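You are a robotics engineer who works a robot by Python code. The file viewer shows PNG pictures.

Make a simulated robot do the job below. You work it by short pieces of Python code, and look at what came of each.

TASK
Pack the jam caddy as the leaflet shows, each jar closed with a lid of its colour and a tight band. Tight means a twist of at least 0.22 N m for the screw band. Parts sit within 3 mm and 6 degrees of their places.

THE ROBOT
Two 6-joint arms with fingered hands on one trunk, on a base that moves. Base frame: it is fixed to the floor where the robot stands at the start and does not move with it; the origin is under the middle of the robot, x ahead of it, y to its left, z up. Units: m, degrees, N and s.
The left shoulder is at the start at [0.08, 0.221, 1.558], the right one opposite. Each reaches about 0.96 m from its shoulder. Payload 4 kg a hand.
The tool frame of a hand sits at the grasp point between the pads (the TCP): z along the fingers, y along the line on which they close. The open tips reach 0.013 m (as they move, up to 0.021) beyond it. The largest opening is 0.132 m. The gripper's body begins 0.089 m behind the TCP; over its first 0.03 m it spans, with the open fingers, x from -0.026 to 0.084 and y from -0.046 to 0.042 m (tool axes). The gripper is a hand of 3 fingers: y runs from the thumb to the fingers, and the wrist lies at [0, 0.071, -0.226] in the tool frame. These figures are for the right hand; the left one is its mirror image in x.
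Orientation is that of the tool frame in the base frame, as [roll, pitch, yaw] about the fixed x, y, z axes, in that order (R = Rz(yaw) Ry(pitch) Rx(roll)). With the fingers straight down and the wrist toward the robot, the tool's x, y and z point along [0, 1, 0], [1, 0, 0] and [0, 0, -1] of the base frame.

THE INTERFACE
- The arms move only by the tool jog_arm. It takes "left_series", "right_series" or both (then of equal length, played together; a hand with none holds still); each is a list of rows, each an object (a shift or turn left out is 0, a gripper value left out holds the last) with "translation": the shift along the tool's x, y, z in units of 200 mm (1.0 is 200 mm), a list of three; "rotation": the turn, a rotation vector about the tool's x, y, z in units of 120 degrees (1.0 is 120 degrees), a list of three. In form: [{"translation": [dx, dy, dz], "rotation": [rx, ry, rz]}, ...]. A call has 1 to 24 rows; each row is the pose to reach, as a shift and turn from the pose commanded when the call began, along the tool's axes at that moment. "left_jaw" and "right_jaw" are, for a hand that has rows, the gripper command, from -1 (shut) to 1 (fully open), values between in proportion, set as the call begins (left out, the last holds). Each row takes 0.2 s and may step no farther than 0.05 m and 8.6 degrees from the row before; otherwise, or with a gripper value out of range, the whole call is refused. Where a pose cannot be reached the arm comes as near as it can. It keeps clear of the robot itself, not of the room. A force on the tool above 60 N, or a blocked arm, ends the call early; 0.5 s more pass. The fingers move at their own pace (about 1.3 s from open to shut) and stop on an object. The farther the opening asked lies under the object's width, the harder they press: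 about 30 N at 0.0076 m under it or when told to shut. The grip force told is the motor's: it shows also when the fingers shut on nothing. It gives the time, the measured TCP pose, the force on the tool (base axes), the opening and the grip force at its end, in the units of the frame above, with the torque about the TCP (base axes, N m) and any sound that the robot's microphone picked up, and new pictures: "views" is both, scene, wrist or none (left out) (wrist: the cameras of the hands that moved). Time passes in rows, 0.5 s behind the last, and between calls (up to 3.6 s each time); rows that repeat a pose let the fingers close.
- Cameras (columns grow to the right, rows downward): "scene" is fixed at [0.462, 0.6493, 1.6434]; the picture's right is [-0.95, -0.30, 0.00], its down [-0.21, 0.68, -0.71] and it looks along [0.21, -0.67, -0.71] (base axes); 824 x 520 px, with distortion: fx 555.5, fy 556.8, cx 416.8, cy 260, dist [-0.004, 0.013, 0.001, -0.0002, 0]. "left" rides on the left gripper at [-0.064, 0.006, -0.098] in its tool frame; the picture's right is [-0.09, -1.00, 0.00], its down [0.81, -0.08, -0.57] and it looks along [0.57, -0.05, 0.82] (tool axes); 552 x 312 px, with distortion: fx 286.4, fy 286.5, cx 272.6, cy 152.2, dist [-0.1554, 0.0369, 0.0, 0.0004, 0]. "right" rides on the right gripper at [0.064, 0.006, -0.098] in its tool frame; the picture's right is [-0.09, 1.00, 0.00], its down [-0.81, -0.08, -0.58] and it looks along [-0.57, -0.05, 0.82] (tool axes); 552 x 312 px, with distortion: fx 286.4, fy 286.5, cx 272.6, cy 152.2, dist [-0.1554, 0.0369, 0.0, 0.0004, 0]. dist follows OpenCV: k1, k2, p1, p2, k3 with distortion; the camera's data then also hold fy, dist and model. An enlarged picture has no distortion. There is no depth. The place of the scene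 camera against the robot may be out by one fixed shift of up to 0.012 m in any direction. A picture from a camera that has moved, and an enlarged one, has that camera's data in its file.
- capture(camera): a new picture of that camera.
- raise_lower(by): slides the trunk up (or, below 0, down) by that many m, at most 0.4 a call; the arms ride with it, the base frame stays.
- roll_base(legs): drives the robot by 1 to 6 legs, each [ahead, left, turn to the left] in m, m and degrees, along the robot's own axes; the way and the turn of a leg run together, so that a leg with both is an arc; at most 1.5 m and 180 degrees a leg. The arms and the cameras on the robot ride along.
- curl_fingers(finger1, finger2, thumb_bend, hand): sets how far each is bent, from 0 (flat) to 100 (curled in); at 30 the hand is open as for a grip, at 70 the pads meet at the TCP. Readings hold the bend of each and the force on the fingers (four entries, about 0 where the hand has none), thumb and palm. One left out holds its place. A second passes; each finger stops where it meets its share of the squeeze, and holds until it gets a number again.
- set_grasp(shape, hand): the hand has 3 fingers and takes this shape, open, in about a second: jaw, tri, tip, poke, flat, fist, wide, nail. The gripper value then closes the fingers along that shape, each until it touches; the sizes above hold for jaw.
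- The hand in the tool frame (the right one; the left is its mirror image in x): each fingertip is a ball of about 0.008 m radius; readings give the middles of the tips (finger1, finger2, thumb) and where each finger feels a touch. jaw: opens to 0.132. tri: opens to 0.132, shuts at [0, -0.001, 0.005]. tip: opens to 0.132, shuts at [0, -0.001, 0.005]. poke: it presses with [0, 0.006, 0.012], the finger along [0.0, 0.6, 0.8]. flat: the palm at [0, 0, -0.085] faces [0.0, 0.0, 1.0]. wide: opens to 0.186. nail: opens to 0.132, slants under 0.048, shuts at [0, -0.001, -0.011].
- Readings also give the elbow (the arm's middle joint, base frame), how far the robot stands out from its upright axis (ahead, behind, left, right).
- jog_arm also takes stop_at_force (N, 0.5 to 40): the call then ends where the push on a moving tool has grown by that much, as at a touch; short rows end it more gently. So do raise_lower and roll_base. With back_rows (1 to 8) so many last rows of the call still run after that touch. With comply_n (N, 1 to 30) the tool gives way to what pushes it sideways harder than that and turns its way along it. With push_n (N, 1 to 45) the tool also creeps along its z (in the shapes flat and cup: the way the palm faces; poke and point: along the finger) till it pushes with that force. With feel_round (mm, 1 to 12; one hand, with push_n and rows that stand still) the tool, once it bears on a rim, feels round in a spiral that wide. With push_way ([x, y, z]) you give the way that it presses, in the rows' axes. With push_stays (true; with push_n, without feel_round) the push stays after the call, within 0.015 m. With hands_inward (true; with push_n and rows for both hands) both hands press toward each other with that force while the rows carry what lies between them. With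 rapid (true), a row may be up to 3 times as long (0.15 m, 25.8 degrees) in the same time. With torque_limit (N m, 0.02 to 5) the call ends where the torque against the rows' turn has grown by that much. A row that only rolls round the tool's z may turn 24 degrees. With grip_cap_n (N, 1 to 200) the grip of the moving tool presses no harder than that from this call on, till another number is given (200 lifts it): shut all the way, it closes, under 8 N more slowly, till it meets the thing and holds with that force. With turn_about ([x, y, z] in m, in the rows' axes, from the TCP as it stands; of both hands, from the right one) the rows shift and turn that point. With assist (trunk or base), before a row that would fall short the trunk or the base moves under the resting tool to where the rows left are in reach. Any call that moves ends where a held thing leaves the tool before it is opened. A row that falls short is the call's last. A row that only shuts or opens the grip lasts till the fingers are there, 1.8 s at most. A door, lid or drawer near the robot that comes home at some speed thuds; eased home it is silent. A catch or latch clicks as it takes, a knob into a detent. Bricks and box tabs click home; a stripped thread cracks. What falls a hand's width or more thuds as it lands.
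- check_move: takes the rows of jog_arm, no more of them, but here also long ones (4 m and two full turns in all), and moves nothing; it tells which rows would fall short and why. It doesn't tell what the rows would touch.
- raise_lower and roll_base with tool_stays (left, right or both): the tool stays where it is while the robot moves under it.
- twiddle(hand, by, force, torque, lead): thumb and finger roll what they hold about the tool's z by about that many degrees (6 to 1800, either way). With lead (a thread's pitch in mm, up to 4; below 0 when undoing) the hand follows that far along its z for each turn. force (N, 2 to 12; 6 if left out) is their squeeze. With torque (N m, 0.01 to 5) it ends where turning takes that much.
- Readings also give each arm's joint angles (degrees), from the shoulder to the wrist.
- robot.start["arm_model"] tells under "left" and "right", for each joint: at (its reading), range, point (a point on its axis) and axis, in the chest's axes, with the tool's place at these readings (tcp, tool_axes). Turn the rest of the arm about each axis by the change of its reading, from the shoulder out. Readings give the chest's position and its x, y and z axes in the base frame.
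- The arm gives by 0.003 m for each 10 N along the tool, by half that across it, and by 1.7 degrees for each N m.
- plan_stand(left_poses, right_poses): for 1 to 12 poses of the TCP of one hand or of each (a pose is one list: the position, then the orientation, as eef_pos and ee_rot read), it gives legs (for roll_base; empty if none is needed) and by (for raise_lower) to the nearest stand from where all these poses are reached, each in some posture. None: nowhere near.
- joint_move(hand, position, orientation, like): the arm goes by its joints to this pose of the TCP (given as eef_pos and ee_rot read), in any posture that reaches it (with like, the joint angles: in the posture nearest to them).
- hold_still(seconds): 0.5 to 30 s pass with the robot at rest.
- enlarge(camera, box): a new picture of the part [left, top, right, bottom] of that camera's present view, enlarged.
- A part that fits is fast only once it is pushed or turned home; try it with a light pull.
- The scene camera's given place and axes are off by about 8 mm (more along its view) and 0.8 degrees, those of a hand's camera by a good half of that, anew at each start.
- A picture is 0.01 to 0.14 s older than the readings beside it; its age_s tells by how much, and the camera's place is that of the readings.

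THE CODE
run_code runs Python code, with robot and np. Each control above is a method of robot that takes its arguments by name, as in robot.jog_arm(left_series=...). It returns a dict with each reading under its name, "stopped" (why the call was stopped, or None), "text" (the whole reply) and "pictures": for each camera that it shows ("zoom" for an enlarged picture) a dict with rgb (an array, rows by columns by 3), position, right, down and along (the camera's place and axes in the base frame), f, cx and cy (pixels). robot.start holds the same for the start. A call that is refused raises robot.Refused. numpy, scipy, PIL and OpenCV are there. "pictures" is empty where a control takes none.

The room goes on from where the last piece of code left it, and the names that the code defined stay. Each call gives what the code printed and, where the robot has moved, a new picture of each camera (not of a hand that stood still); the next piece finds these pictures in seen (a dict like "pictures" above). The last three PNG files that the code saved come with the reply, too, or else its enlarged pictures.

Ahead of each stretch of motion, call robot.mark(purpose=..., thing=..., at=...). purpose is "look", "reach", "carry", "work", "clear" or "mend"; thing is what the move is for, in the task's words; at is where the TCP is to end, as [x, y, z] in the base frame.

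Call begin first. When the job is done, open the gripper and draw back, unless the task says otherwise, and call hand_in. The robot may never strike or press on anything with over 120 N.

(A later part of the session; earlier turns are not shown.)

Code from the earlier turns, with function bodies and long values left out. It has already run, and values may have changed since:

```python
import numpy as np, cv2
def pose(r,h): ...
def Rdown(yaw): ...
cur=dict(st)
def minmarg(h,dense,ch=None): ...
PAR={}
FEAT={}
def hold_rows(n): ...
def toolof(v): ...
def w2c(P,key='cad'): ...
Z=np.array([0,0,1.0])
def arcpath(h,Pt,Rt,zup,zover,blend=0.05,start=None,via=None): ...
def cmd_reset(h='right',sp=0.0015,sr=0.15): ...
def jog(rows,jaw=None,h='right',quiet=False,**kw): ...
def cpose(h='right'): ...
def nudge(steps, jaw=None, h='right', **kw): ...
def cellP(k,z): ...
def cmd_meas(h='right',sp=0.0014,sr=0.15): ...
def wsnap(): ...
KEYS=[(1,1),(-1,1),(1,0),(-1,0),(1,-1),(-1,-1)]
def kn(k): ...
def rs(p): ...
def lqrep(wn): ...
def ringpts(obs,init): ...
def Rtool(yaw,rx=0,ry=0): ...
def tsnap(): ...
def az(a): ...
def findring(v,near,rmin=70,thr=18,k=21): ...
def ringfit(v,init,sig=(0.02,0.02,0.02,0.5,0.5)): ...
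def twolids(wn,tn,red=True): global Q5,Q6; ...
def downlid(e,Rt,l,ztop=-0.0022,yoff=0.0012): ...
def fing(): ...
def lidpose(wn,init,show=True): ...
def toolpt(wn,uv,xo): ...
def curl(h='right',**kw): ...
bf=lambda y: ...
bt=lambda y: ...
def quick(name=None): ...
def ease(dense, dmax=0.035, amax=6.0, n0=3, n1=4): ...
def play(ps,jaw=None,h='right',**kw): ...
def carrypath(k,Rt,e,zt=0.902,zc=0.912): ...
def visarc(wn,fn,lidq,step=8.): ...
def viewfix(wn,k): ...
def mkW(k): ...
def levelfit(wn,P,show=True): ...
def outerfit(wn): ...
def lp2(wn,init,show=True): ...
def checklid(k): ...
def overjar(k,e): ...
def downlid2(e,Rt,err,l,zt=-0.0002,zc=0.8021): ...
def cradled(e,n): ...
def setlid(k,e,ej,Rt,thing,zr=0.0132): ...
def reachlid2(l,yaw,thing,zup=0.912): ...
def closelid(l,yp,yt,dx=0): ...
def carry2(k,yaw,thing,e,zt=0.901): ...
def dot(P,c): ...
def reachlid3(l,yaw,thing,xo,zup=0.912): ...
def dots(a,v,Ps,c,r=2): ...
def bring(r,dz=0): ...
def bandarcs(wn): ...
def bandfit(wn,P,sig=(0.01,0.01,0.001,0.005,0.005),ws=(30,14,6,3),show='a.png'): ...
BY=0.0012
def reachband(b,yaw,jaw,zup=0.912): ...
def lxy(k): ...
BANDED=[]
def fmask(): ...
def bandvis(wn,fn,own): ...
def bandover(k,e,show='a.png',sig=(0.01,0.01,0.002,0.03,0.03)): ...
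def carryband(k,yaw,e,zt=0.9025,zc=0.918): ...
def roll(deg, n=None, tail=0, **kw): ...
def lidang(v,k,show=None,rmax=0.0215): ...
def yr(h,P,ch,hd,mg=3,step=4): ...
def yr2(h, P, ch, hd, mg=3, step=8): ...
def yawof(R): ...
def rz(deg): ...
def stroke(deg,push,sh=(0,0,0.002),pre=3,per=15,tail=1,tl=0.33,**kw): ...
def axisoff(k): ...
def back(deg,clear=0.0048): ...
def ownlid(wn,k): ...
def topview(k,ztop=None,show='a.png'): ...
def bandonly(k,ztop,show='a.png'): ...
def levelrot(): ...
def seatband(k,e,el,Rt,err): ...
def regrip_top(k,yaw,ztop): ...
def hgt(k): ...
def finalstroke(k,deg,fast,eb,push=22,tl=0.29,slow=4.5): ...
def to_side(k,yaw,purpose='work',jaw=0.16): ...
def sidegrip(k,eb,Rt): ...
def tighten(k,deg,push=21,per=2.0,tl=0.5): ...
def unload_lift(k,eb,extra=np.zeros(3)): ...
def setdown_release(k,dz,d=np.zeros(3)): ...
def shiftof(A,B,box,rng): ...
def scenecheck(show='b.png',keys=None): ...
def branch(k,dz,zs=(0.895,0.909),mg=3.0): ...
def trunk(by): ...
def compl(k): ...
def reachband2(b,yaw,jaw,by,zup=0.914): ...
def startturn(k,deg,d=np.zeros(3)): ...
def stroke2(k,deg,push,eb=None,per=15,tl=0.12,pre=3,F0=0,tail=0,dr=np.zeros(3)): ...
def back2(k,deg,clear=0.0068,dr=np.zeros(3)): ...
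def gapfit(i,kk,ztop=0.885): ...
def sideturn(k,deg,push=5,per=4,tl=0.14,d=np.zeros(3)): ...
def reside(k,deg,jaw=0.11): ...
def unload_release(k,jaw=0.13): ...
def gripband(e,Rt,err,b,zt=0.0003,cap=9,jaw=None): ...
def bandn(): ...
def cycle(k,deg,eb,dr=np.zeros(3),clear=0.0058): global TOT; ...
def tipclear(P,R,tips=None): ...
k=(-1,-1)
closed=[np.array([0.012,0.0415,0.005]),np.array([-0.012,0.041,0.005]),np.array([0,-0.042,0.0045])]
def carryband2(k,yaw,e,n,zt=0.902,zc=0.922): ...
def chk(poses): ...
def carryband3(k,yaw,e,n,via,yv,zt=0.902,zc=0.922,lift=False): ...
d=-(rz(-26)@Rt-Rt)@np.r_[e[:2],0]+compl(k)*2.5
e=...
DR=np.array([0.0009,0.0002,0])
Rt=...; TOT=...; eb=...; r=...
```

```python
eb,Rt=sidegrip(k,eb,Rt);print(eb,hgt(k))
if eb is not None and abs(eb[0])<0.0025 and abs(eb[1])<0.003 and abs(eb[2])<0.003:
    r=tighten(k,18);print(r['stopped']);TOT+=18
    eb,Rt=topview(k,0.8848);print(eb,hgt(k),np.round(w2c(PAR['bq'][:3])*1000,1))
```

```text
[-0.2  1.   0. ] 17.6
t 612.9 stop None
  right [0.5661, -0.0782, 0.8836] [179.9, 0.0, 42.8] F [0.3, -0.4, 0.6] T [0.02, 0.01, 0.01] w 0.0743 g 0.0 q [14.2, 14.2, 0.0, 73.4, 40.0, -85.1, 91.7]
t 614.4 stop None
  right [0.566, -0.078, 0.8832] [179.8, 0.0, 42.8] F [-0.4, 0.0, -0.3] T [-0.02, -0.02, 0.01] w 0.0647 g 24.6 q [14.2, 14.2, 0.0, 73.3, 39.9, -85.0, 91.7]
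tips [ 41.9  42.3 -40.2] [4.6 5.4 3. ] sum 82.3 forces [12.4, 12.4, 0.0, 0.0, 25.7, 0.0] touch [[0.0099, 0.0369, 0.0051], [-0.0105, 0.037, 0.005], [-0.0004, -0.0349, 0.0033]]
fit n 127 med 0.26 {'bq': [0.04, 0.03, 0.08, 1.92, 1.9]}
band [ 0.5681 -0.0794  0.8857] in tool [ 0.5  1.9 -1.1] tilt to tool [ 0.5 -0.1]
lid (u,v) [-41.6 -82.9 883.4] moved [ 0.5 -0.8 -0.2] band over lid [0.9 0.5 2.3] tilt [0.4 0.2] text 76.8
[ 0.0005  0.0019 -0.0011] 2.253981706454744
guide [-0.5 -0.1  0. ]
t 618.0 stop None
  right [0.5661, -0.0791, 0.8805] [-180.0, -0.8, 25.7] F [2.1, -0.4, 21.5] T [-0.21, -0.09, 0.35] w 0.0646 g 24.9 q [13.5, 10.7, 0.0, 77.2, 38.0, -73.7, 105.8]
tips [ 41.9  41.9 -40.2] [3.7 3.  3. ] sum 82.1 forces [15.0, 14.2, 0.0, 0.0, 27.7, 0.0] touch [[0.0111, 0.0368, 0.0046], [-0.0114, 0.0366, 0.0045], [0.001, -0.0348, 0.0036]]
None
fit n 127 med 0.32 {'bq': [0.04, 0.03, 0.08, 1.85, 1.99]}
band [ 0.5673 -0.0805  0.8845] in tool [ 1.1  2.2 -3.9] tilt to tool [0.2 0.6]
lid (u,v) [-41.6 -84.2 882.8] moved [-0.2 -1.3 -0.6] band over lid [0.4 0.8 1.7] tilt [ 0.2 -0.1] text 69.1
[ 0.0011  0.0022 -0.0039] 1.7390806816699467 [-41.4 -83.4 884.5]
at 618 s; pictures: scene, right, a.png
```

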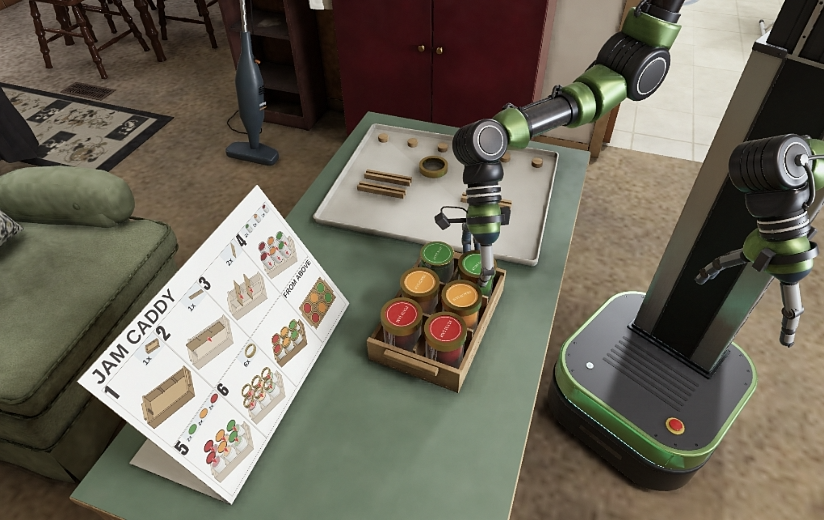

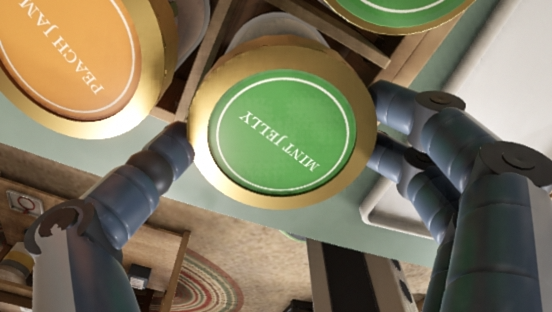

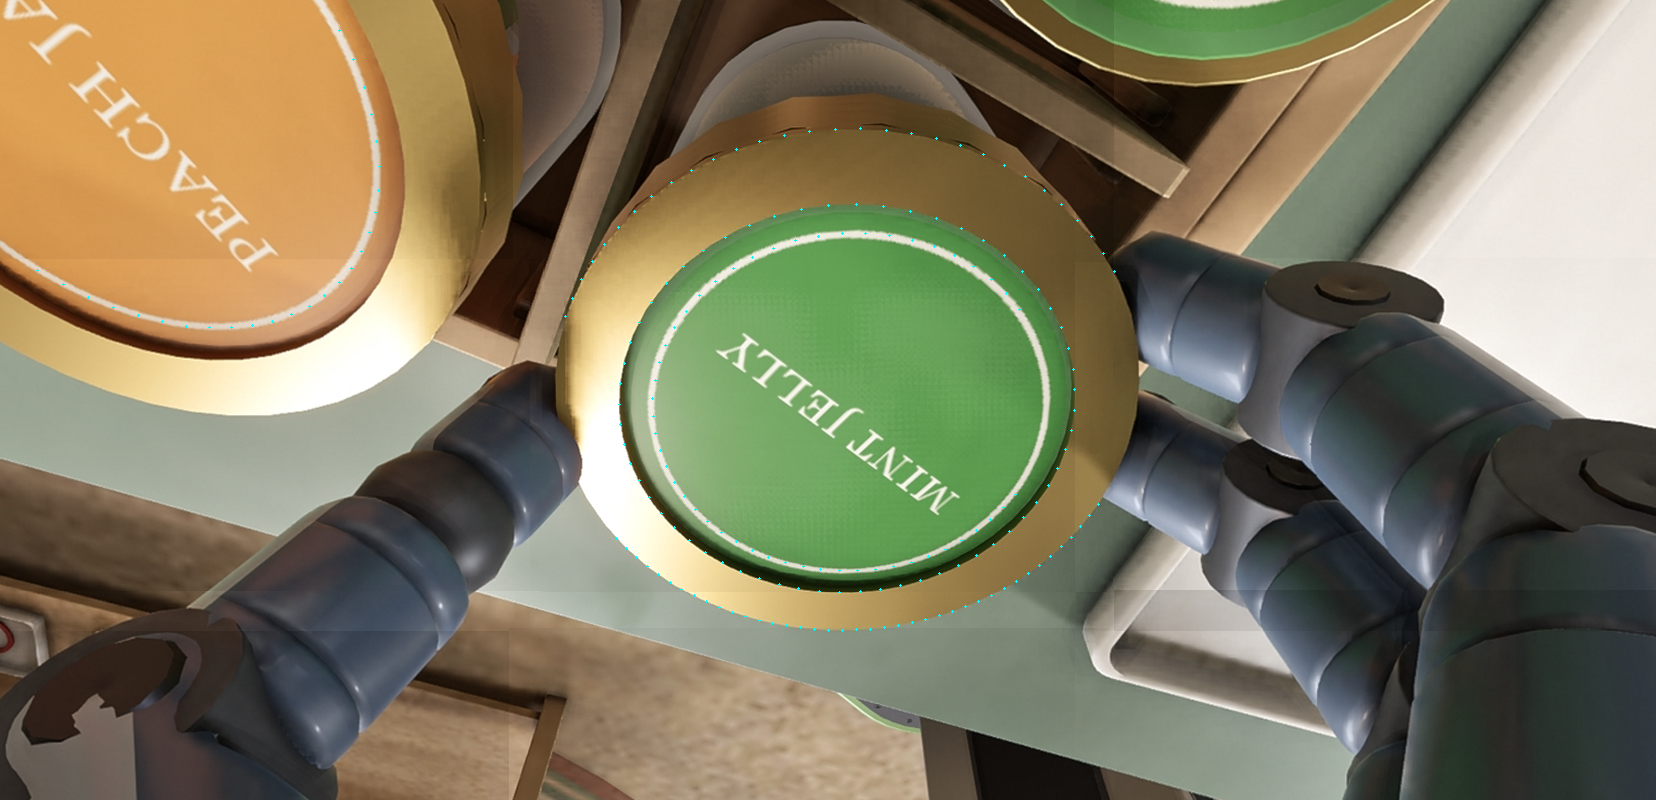

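```python
eb,Rt=unload_release(k,jaw=0.15);print(eb,np.round(w2c(PAR['bq'][:3])*1000,1))
BANDED.append(k);cmd_meas(sp=0.0008,sr=0.08);print(BANDED,np.round(cpose()[0],4),np.round(pose(cur,'right')[0],4))
```

```text
t 618.9 stop None
  right [0.5653, -0.0787, 0.882] [179.8, -0.2, 25.1] F [0.9, -1.3, 4.6] T [-0.1, -0.09, 0.11] w 0.0646 g 24.9 q [13.5, 10.6, 0.0, 77.8, 37.8, -74.0, 106.7]
t 620.6 stop None
  right [0.565, -0.0784, 0.8823] [179.8, -0.1, 25.1] F [0.0, 0.4, -0.2] T [0.0, 0.02, -0.04] w 0.0752 g 0.1 q [13.4, 10.6, 0.0, 77.9, 37.8, -74.1, 106.8]
tips [ 46.1  45.9 -47.2] [4.6 5.2 4.4] sum 93.2 forces [0.0, 0.1, 0.0, 0.0, 0.1, 0.0] touch 
fit n 129 med 0.29 {'bq': [0.04, 0.03, 0.08, 1.81, 1.96]}
band [ 0.5669 -0.0811  0.885 ] in tool [ 1.   2.6 -2.7] tilt to tool [0.3 0.1]
lid (u,v) [-42.6 -85.  882.6] moved [-1.  -0.7 -0.2] band over lid [1.  0.8 2.4] tilt [ 0.1 -0.1] text 68.0
[ 0.001   0.0026 -0.0027] [-41.7 -84.1 885. ]
[(-1, 1), (-1, 0), (1, 1), (1, 0), (-1, -1)] [ 0.5651 -0.0785  0.8822] [ 0.565  -0.0784  0.8823]
at 621 s; pictures: scene, right, a.png
```

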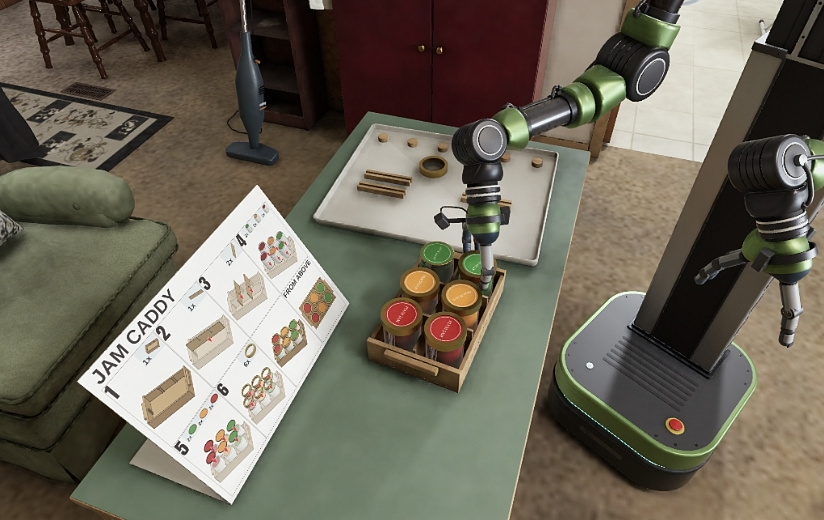

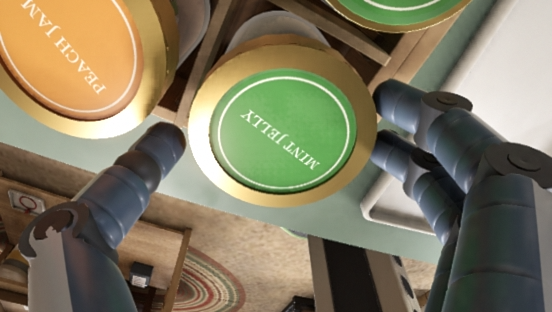

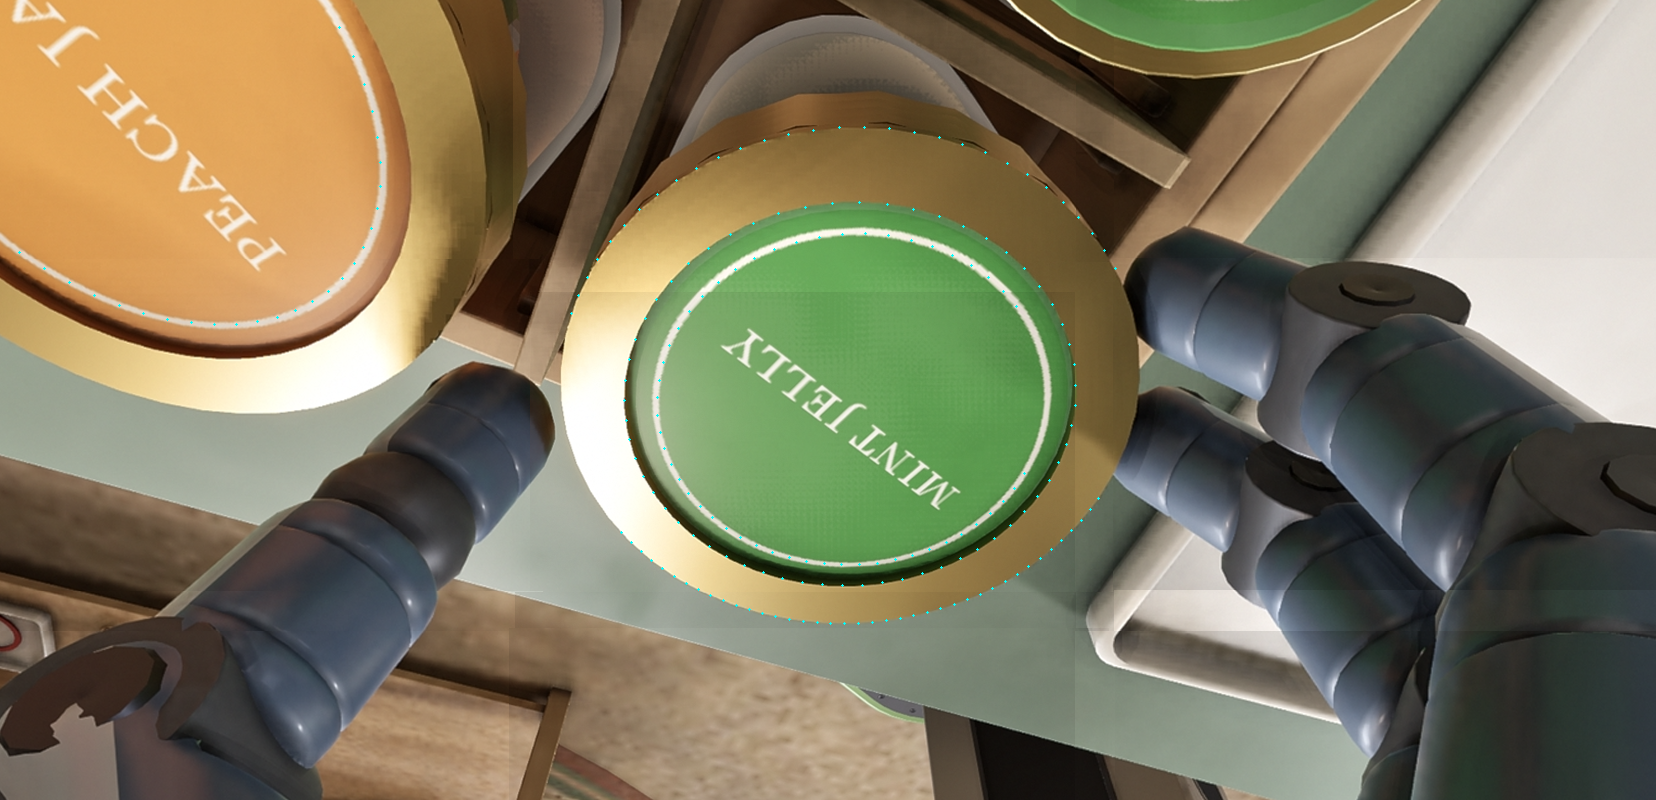

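```python
print(list(FEAT.keys()))
print({kk:np.round(w2c(PAR['w'+kn(kk)])*1000,1) for kk in KEYS})
```

```text
['b1o', 'b1i', 'b2o', 'b2i', 'b3o', 'b3i', 'b5o', 'b5i', 'b6o', 'b6i', 'b0o', 'b0i', 'l1w', 'l2w', 'l3w', 'l4w', 'l5w', 'l6w', 'j1j', 'j2j', 'j3j', 'j4j', 'j6j', 'jbj', 'b0b', 'j1b', 'j1r', 'j2b', 'j2r', 'j3b', 'j3r', 'j4b', 'j4r', 'j6b', 'j6r', 'jbr', 'sFo', 'sFi', 'sNo', 'sNi', 'eAo', 'eAi', 'eBo', 'eBi', 'xtB', 'xtF', 'xbF', 'xm', 'xeF', 'xeN', 'xnF', 'xnN', 'xtE', 'dsc', 'dscw', 'Jt', 'Jb', 'Jm', 'l1o', 'l2o', 'l3o', 'l4o', 'l5o', 'l6o', 'Lw', 'Lo', 'J11', 'J-11', 'J10', 'J-10', 'J1-1', 'J-1-1', 'Qw', 'Qo', 'WJ-1-1', 'WJ-10', 'WJ-11', 'WJ11', 'WJ1-1', 'WJ10', 'Bo', 'Bi', 'Bb']
{(1, 1): array([ 40.3,  82.1, 883. ]), (-1, 1): array([-40.3,  82.1, 883.4]), (1, 0): array([ 41.4,   0.3, 883. ]), (-1, 0): array([-40.9,   1. , 883.4]), (1, -1): array([ 40.3, -82.1, 883.1]), (-1, -1): array([-42.6, -85. , 882.6])}
at 621 s; pictures: none, as the robot has not moved
```

```python
c_save=PAR['cad'].copy()
cn,out=scenecheck();PAR['cad']=c_save
```

```text
caddy 6 [ 1.3989  0.5083 -0.0406] 0.71
caddy moved [-0.43  0.24 -0.16]
(1, 1) n 60 lid off place (u,v) [-1.1 -0. ] hand cam [-0.7 -0.4]
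(-1, 1) n 60 lid off place (u,v) [-0.5 -0.6] hand cam [ 1.1 -0.7]
(1, 0) n 60 lid off place (u,v) [0.  0.6] hand cam [0.6 0.2]
(-1, 0) n 60 lid off place (u,v) [-0.   1.1] hand cam [0.7 0.7]
(1, -1) n 60 lid off place (u,v) [-1.   0.3] hand cam [-0.2  0.3]
(-1, -1) n 42 lid off place (u,v) [-0.8 -2.1] hand cam [-0.7 -2.8]
at 621 s; pictures: b.png
```

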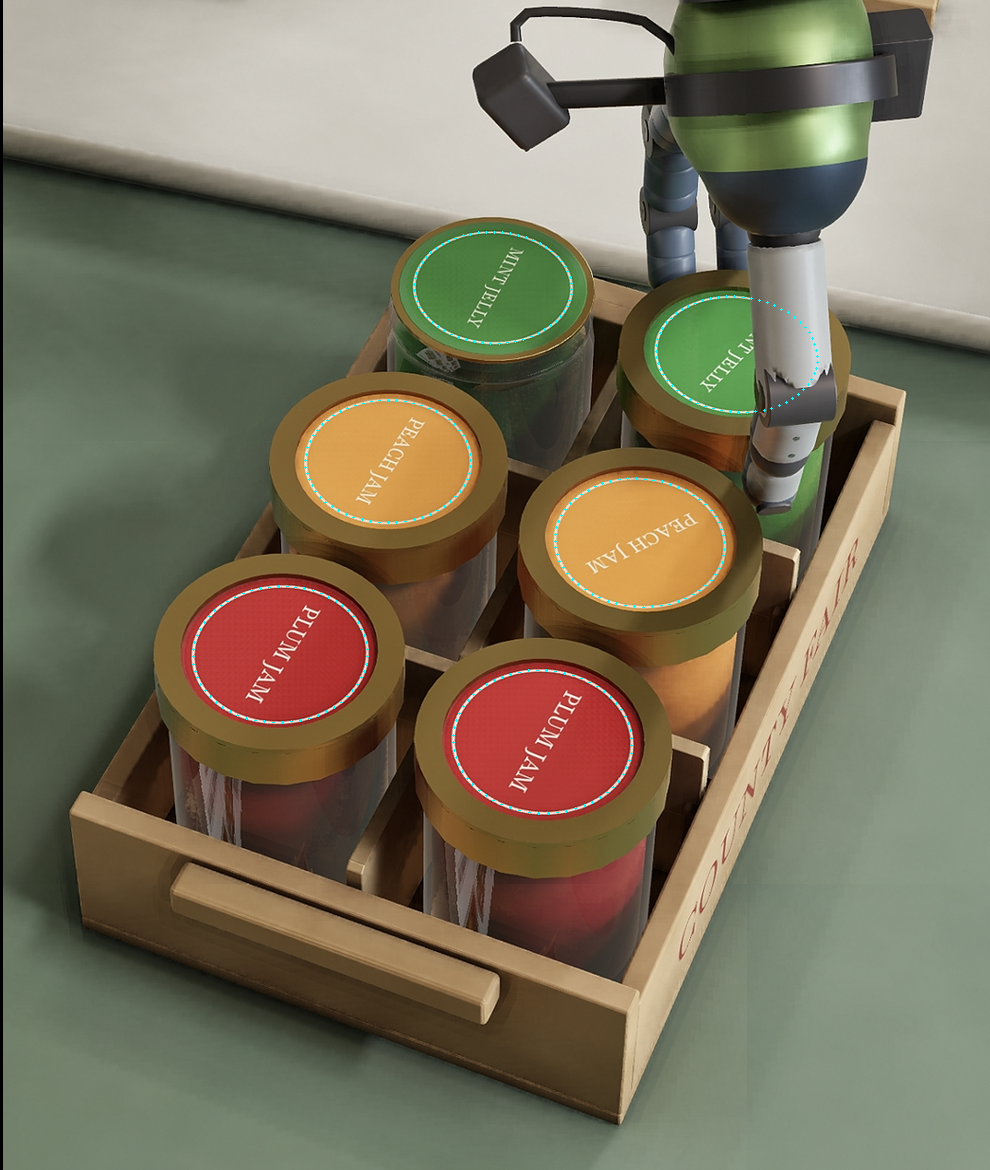

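```python
robot.mark(purpose='mend',thing='jar',at=[float(x) for x in np.r_[cellP(k,0)[:2],0.883]])
jog(hold_rows(1),jaw=-1,grip_cap_n=25);fing()
ex=np.array([0.0006,0.0008,0])
nudge([Z*0.0025+ex*0.4,Z*0.0048+ex]);cmd_reset()
eb,Rt=bandonly(k,eb);fing()
```

```text
t 621.7 stop None
  right [0.5649, -0.0785, 0.8818] [179.7, -0.2, 25.1] F [-0.4, 0.0, -0.6] T [-0.09, -0.04, -0.03] w 0.0653 g 24.9 q [13.4, 10.6, 0.0, 77.8, 37.6, -74.1, 106.9]
tips [ 42.9  43.2 -40.3] [5.8 5.8 3.5] sum 83.4 forces [12.9, 12.8, 0.1, 0.0, 25.4, 0.0] touch [[0.0111, 0.0375, 0.0043], [-0.0109, 0.0364, 0.0054], [0.0019, -0.0343, 0.003]]
t 622.4 stop None
  right [0.5656, -0.0789, 0.8817] [179.7, -0.1, 25.1] F [-0.6, 0.2, -4.0] T [0.01, 0.03, -0.03] w 0.0653 g 25.0 q [13.4, 10.7, 0.0, 77.8, 37.6, -74.2, 107.0]
fit n 127 med 0.27 {'bq': [0.04, 0.03, 0.08, 1.85, 2.03]}
band [ 0.568  -0.0801  0.8852] in tool [ 1.2  2.1 -2.9] tilt to tool [0.7 0.3]
band (u,v,z) [-40.8 -82.5 885.3] tilt [0.3 0.3]
tips [ 42.9  43.2 -40.3] [5.8 5.8 3.5] sum 83.4 forces [13.0, 13.0, 0.0, 0.0, 25.7, 0.1] touch [[0.0102, 0.0369, 0.0045], [-0.0107, 0.0366, 0.0051], [0.0014, -0.0343, 0.0034]]
at 622 s; pictures: scene, right, a.png
```

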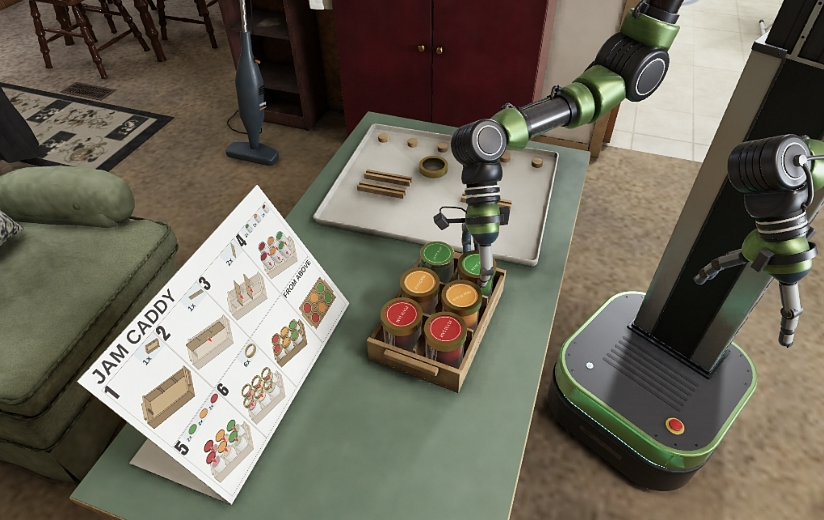

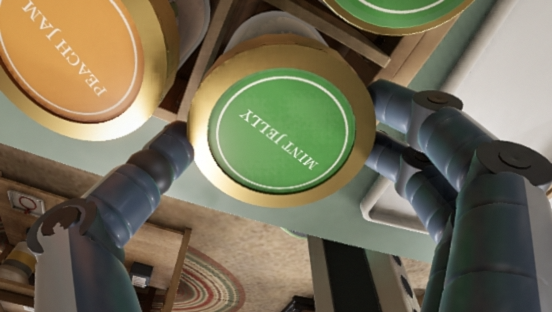

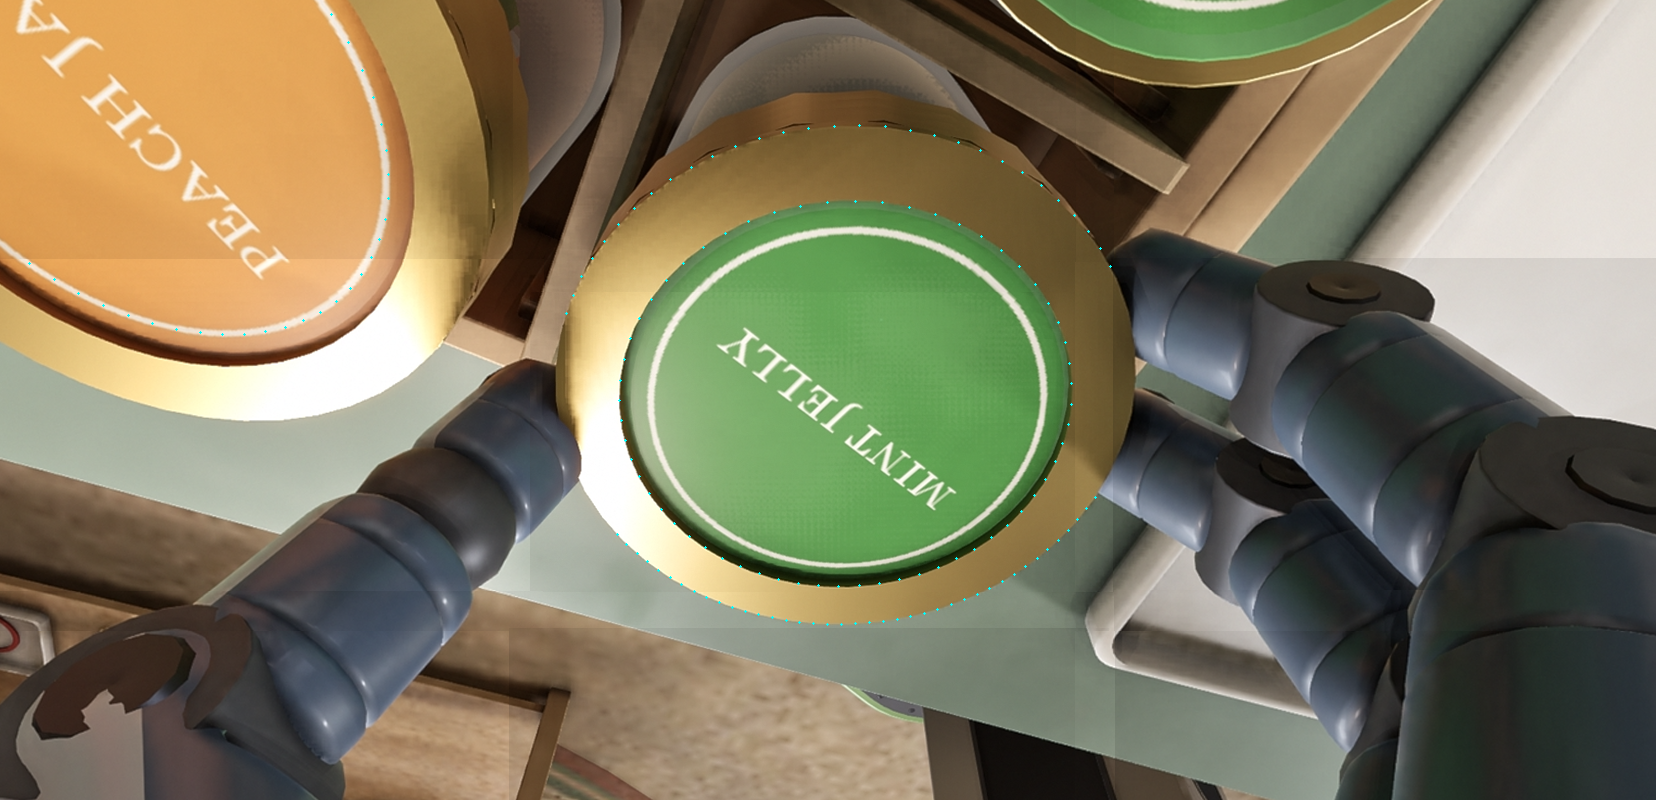

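```python
PAR['w'+kn(k)]=np.r_[PAR['bq'][:2],0.883]
cn,out=scenecheck(show=None,keys=[k]);PAR['cad']=c_save.copy()
off=(w2c(out[k])-w2c(cellP(k,0.883)))[:2]*1000;print(off)
if np.linalg.norm(off)<1.8:
    eb,Rt=setdown_release(k,0.0036,np.array([0,0.0003,0]));print(eb,np.round(w2c(PAR['bq'][:3])*1000,1))
    cmd_meas(sp=0.0008,sr=0.08)
    cn,out=scenecheck(show=None,keys=[k]);PAR['cad']=c_save.copy()
```

```text
caddy 6 [ 1.3994  0.5114 -0.0419] 0.68
caddy moved [-0.43  0.24 -0.16]
(-1, -1) n 38 lid off place (u,v) [-0.1 -1.1] hand cam [ 1.1 -0.3]
[-0.7513 -0.8267]
t 623.7 stop None
  right [0.5653, -0.077, 0.881] [179.7, -0.3, 25.1] F [-1.0, 0.7, 3.1] T [-0.1, -0.05, -0.04] w 0.0653 g 24.7 q [13.4, 10.9, 0.0, 77.4, 37.7, -73.9, 106.8]
t 625.5 stop None
  right [0.5674, -0.0772, 0.8811] [179.9, -0.2, 25.2] F [0.1, 0.0, 0.1] T [0.0, -0.02, 0.0] w 0.0746 g 0.0 q [13.4, 10.8, 0.0, 77.3, 37.8, -73.8, 106.6]
tips [ 45.7  45.9 -47.4] [5.4 4.8 3.7] sum 93.2 forces [0.1, 0.1, 0.0, 0.1, 0.0, 0.0] touch 
fit n 129 med 0.26 {'bq': [0.04, 0.03, 0.08, 1.77, 1.87]}
band [ 0.5679 -0.0787  0.8851] in tool [ 1.4  1.5 -4.4] tilt to tool [ 0.3 -0. ]
lid (u,v) [-41.3 -82.4 883.3] moved [-0.4  0.2  0.3] band over lid [0.4 0.7 1.8] tilt [ 0.3 -0.1] text 67.7
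[ 0.0014  0.0015 -0.0044] [-41.  -81.6 885.1]
caddy 6 [ 1.4071  0.516  -0.0429] 0.65
caddy moved [-0.42  0.24 -0.16]
(-1, -1) n 41 lid off place (u,v) [-0.2 -0.2] hand cam [ 0.6 -0.2]
at 625 s; pictures: scene, right, a.png
```

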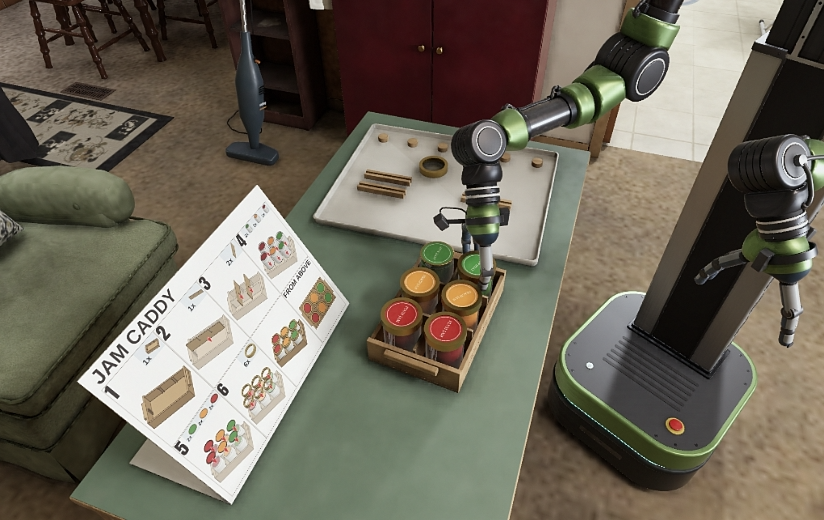

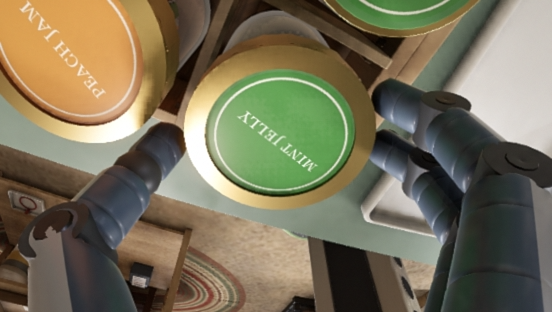

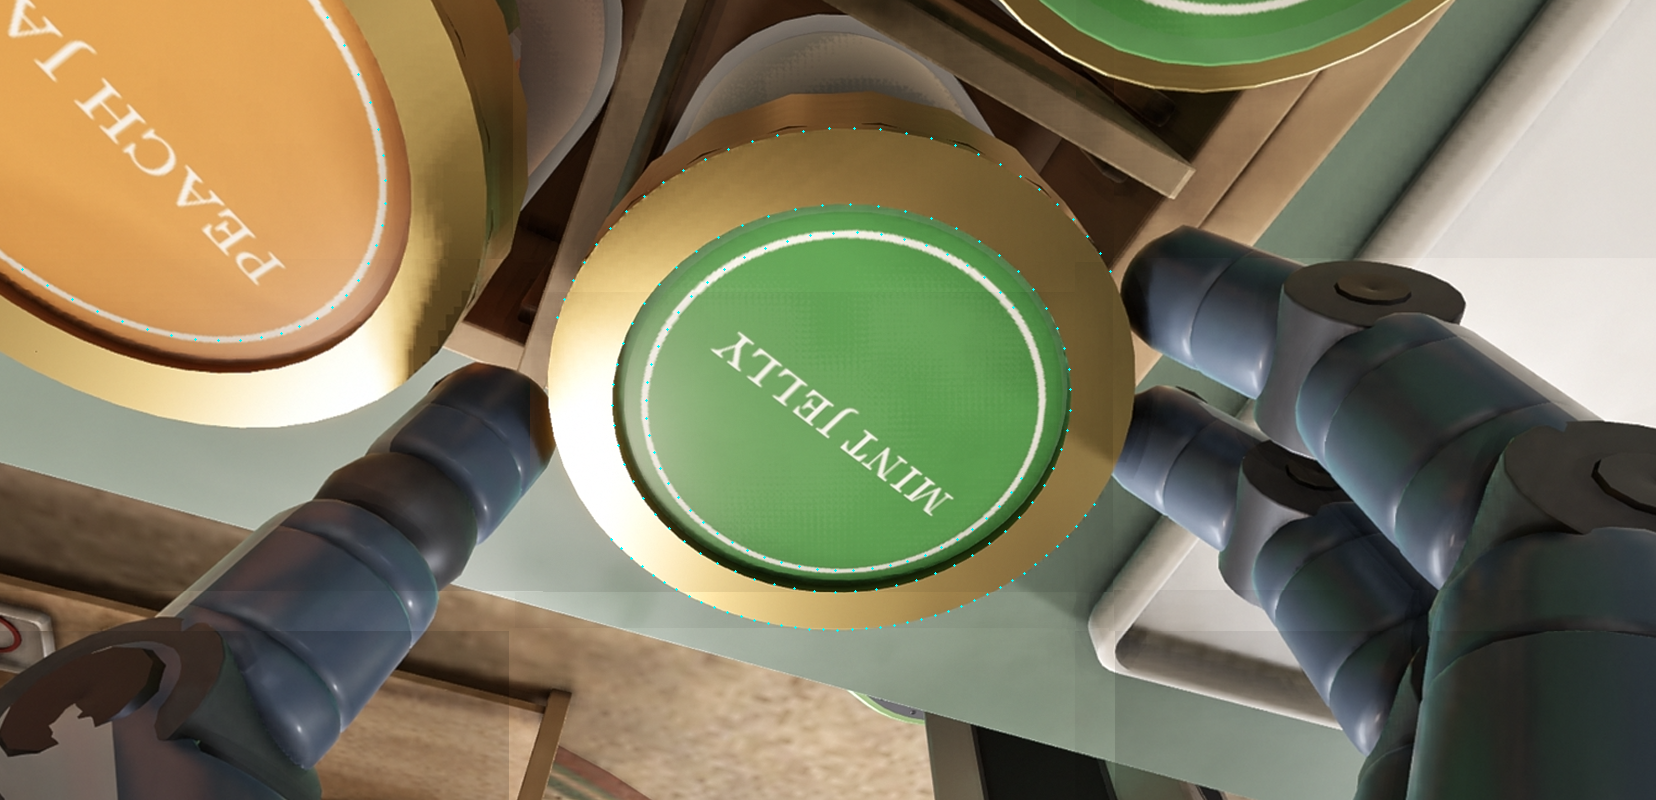

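```python
PAR['w'+kn(k)][2]=0.883
def reachband(b,yaw,jaw,zup=0.914):
    Rt=Rdown(yaw);Pt=np.r_[PAR[b],0.8029]-Rt@np.array([0,BY,0.0005])+Z*0.02
    P0,R0=cpose();f=float(np.clip((P0[1]+0.19)/(P0[1]-Pt[1]),0.15,0.75))
    dense=arcpath('right',Pt,Rt,zup,0.85 if Pt[1]<-0.4 else 0.875,blend=0.02,start=(P0,R0),via=[(np.r_[P0[:2]+(Pt-P0)[:2]*f,zup],f)])
    m=minmarg('right',dense);print('margin',m);assert m>2
    ps=ease(dense,dmax=0.044,amax=7.5,n0=2,n1=4);print(len(ps),[np.round(p[0],3).tolist() for p in ps[:7]])
    tx=chk(ps[:24]);print(tx);assert tx.startswith('every row')
    robot.mark(purpose='reach',thing='screw band',at=[float(x) for x in Pt-Z*0.02])
    play(ps,jaw=jaw,grip_cap_n=8)
    wn=wsnap();e=bandfit(wn,np.r_[PAR[b],0.8029]);err=cpose()[0]-toolof(wn)[0];print('cmd-actual',np.round(err*1000,1));return e,toolof(wn)[1],err
e,Rt,err=reachband('b3',-30,None);print(e)
```

```text
margin 35.552981801598364
15 [[0.567, -0.078, 0.891], [0.573, -0.09, 0.914], [0.592, -0.127, 0.914], [0.61, -0.164, 0.914], [0.629, -0.201, 0.911], [0.647, -0.237, 0.903], [0.665, -0.273, 0.895]]
every row is in reach
right fingertips at the last pose, as now bent (base frame): [[0.747, -0.517, 0.817], [0.727, -0.505, 0.817], [0.784, -0.431, 0.818]]
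t 628.9 stop None
  right [0.7588, -0.4703, 0.8222] [179.9, 0.1, -30.3] F [0.4, -0.3, 1.0] T [0.01, 0.01, -0.01] w 0.0746 g 0.0 q [68.7, 10.6, 0.0, 67.6, 40.2, -66.1, 100.2]
fit n 130 med 0.25 {'bq': [0.03, 0.03, 0.1, 2.19, 2.43]}
band [ 0.7628 -0.4728  0.803 ] in tool [ 4.   0.3 18.8] tilt to tool [0.2 0.1]
cmd-actual [2.1 0.  1. ]
[0.004  0.0003 0.0188]
at 629 s; pictures: scene, right, a.png
```

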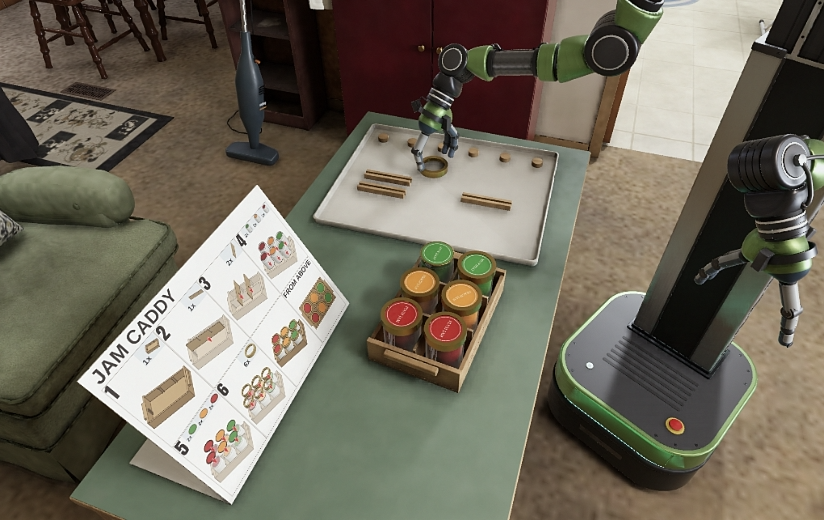

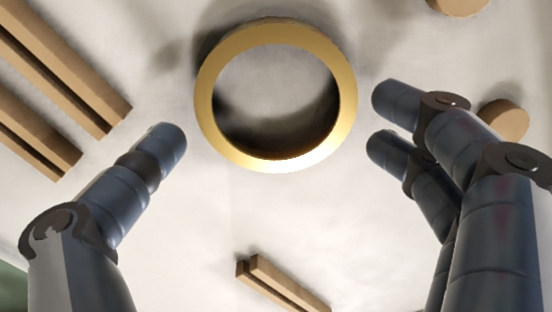

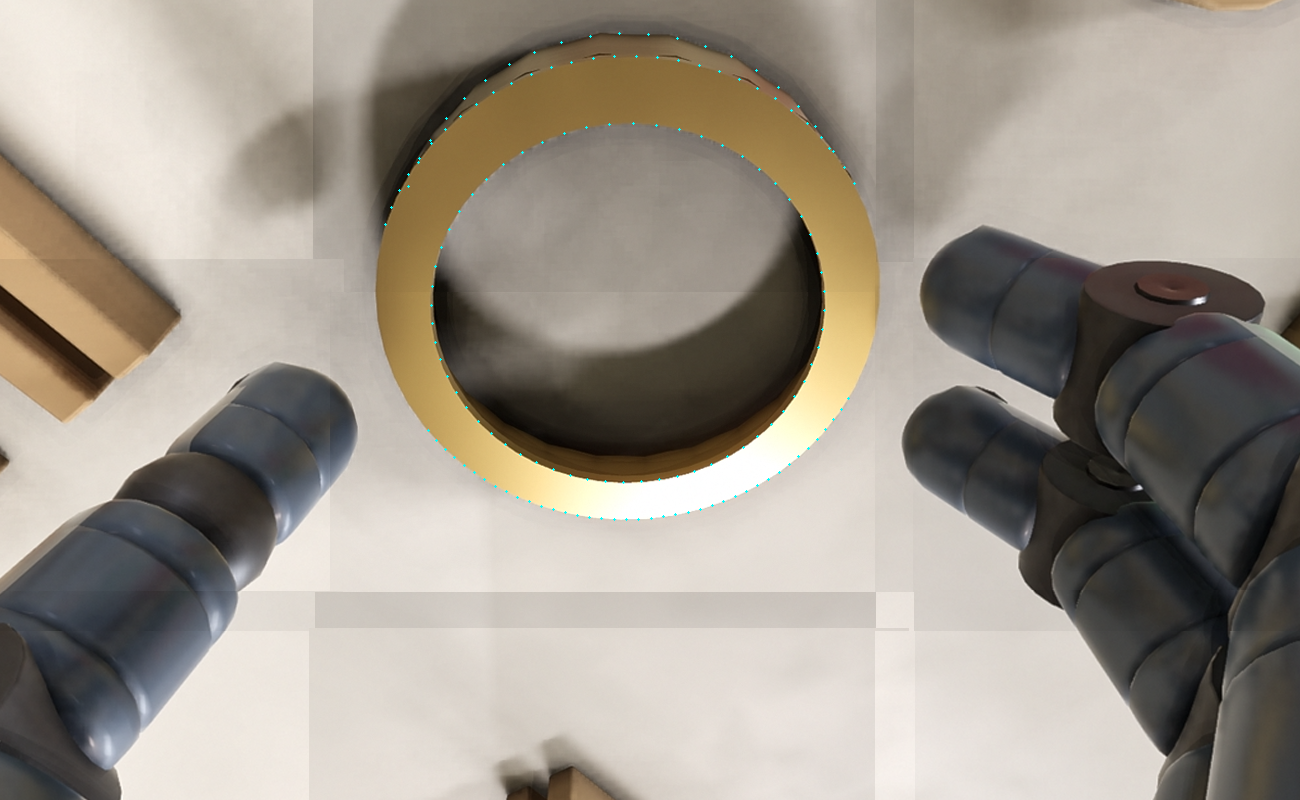

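```python
cn,out=scenecheck(show=None);PAR['cad']=c_save.copy()
e=gripband(e,Rt,err*0.5,'b3',zt=-0.0007,jaw=0.22);print(e)
```

```text
caddy 6 [ 1.4075  0.5203 -0.0427] 0.66
caddy moved [-0.42  0.25 -0.16]
(1, 1) n 60 lid off place (u,v) [-1.1 -0. ] hand cam [-0.7 -0.4]
(-1, 1) n 60 lid off place (u,v) [-0.5 -0.6] hand cam [ 1.1 -0.7]
(1, 0) n 60 lid off place (u,v) [0.  0.6] hand cam [0.6 0.2]
(-1, 0) n 60 lid off place (u,v) [-0.   1.1] hand cam [0.7 0.7]
(1, -1) n 60 lid off place (u,v) [-1.   0.4] hand cam [-0.2  0.3]
(-1, -1) n 60 lid off place (u,v) [-0.2 -0.1] hand cam [ 0.6 -0.2]
shift [ 2.2 -0.9  0. ] 19.9
t 630.4 stop None
  right [0.7634, -0.472, 0.8009] [179.8, 0.1, -30.4] F [-0.5, -0.3, -0.3] T [-0.01, 0.02, -0.02] w 0.0784 g 0.0 q [69.0, 12.6, 0.0, 61.1, 41.6, -63.0, 96.8]
t 631.8 stop None
  right [0.7633, -0.472, 0.8007] [179.8, 0.1, -30.4] F [-0.4, 0.6, 1.4] T [0.0, -0.02, 0.0] w 0.066 g 8.7 q [69.0, 12.6, 0.0, 61.1, 41.6, -63.0, 96.8]
tips [ 41.7  42.1 -40.4] [4.9 5.2 3.7] sum 82.3 forces [4.2, 4.5, 0.0, 0.1, 8.8, 0.1] touch [[0.0096, 0.0369, 0.0051], [-0.0095, 0.0362, 0.0047], [0.0001, -0.0342, 0.0033]]
fit n 128 med 0.27 {'bq': [0.03, 0.03, 0.08, 1.73, 1.92]}
band [ 0.762  -0.4735  0.8037] in tool [-0.3  1.6 -2.6] tilt to tool [ 0.4 -0.3]
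[-0.0003  0.0016 -0.0026]
at 632 s; pictures: scene, right, a.png
```

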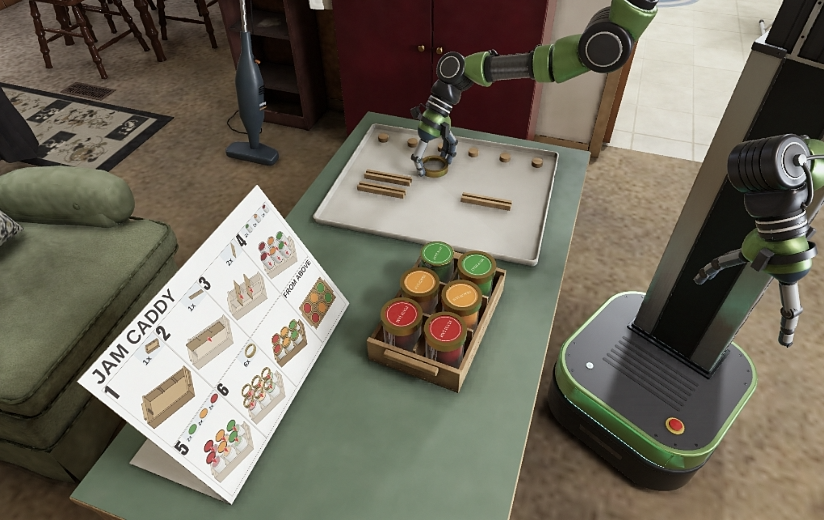

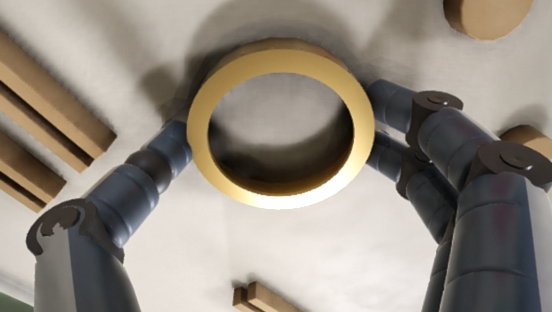

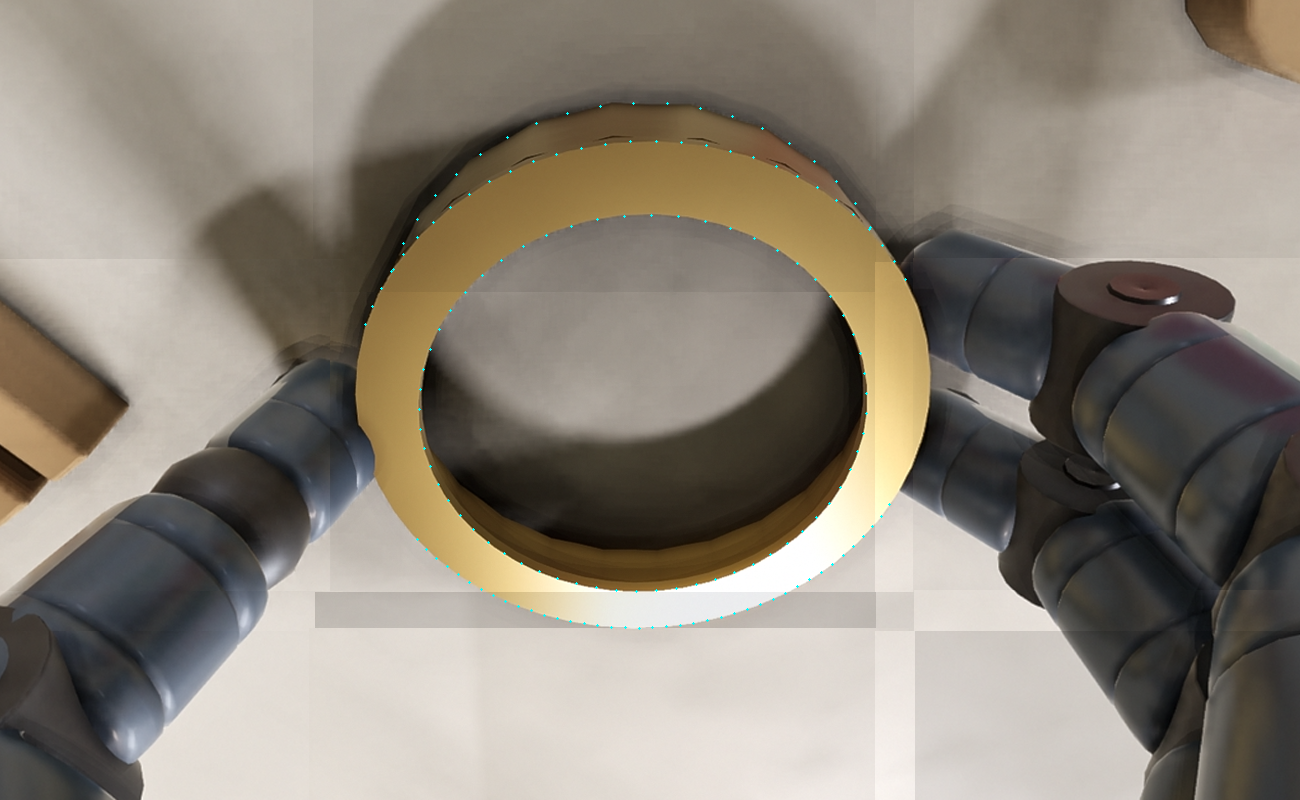

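```python
k=(1,-1);nb=bandn()
for y in (53,51,49,47,30,25,21,18): print(y,'closed',tipclear(np.r_[lxy(k),0.885]-Rdown(y)@np.array([0,0.001,0]),Rdown(y),closed)[2],'open',tipclear(np.r_[lxy(k),0.885]-Rdown(y)@np.array([0,0.001,0]),Rdown(y))[2])
e,el,Rt,err=carryband3(k,51,e,nb,(0.70,-0.25),15,zt=0.9045,zc=0.92,lift=True)
```

```text
53 closed ((-1, -1), 49.8) open ((-1, -1), 47.3)
51 closed ((-1, -1), 51.1) open ((-1, -1), 48.8)
49 closed ((-1, -1), 52.4) open ((-1, -1), 50.3)
47 closed ((-1, -1), 53.7) open ((-1, -1), 51.9)
30 closed ((1, 0), 54.7) open ((1, 0), 52.8)
25 closed ((1, 0), 51.4) open ((1, 0), 48.9)
21 closed ((1, 0), 48.9) open ((1, 0), 46.0)
18 closed ((1, 0), 47.2) open ((1, 0), 44.0)
margin 19.762739943244426
17
every row is in reach
right fingertips at the last pose, as now bent (base frame): [[0.688, -0.104, 0.898], [0.673, -0.123, 0.898], [0.616, -0.061, 0.899]]
t 635.7 stop None
  right [0.649, -0.0881, 0.9012] [179.7, 0.4, 50.8] F [0.3, 0.7, 0.4] T [-0.03, -0.01, -0.03] w 0.0661 g 9.1 q [21.3, 25.5, 0.0, 59.6, 38.9, -93.1, 78.8]
tips [ 41.7  42.1 -40.4] [4.9 5.2 3.7] sum 82.3 forces [4.1, 4.5, 0.0, 0.0, 8.7, 0.0] touch [[0.0088, 0.0364, 0.0051], [-0.0099, 0.0367, 0.0044], [0.0002, -0.0348, 0.0026]]
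fit n 122 med 0.29 {'bq': [0.03, 0.04, 0.09, 1.91, 1.79]}
band [ 0.6501 -0.0893  0.9034] in tool [-0.3  1.6 -2.5] tilt to tool [ 0.7 -1.5]
fit n 93 med 0.43 {}
fit n 38 med 0.33 {'wJ1-1': [0.08, 0.11, 0.14]}
lid in tool [-0.3 -0.1 18.1] moved [0.  0.1 0. ] lid-band [-0.  -1.7 20.6] band z 0.9038 cmd-actual in tool [ 0.  -1.2 -0.9]
at 636 s; pictures: scene, right, a.png
```

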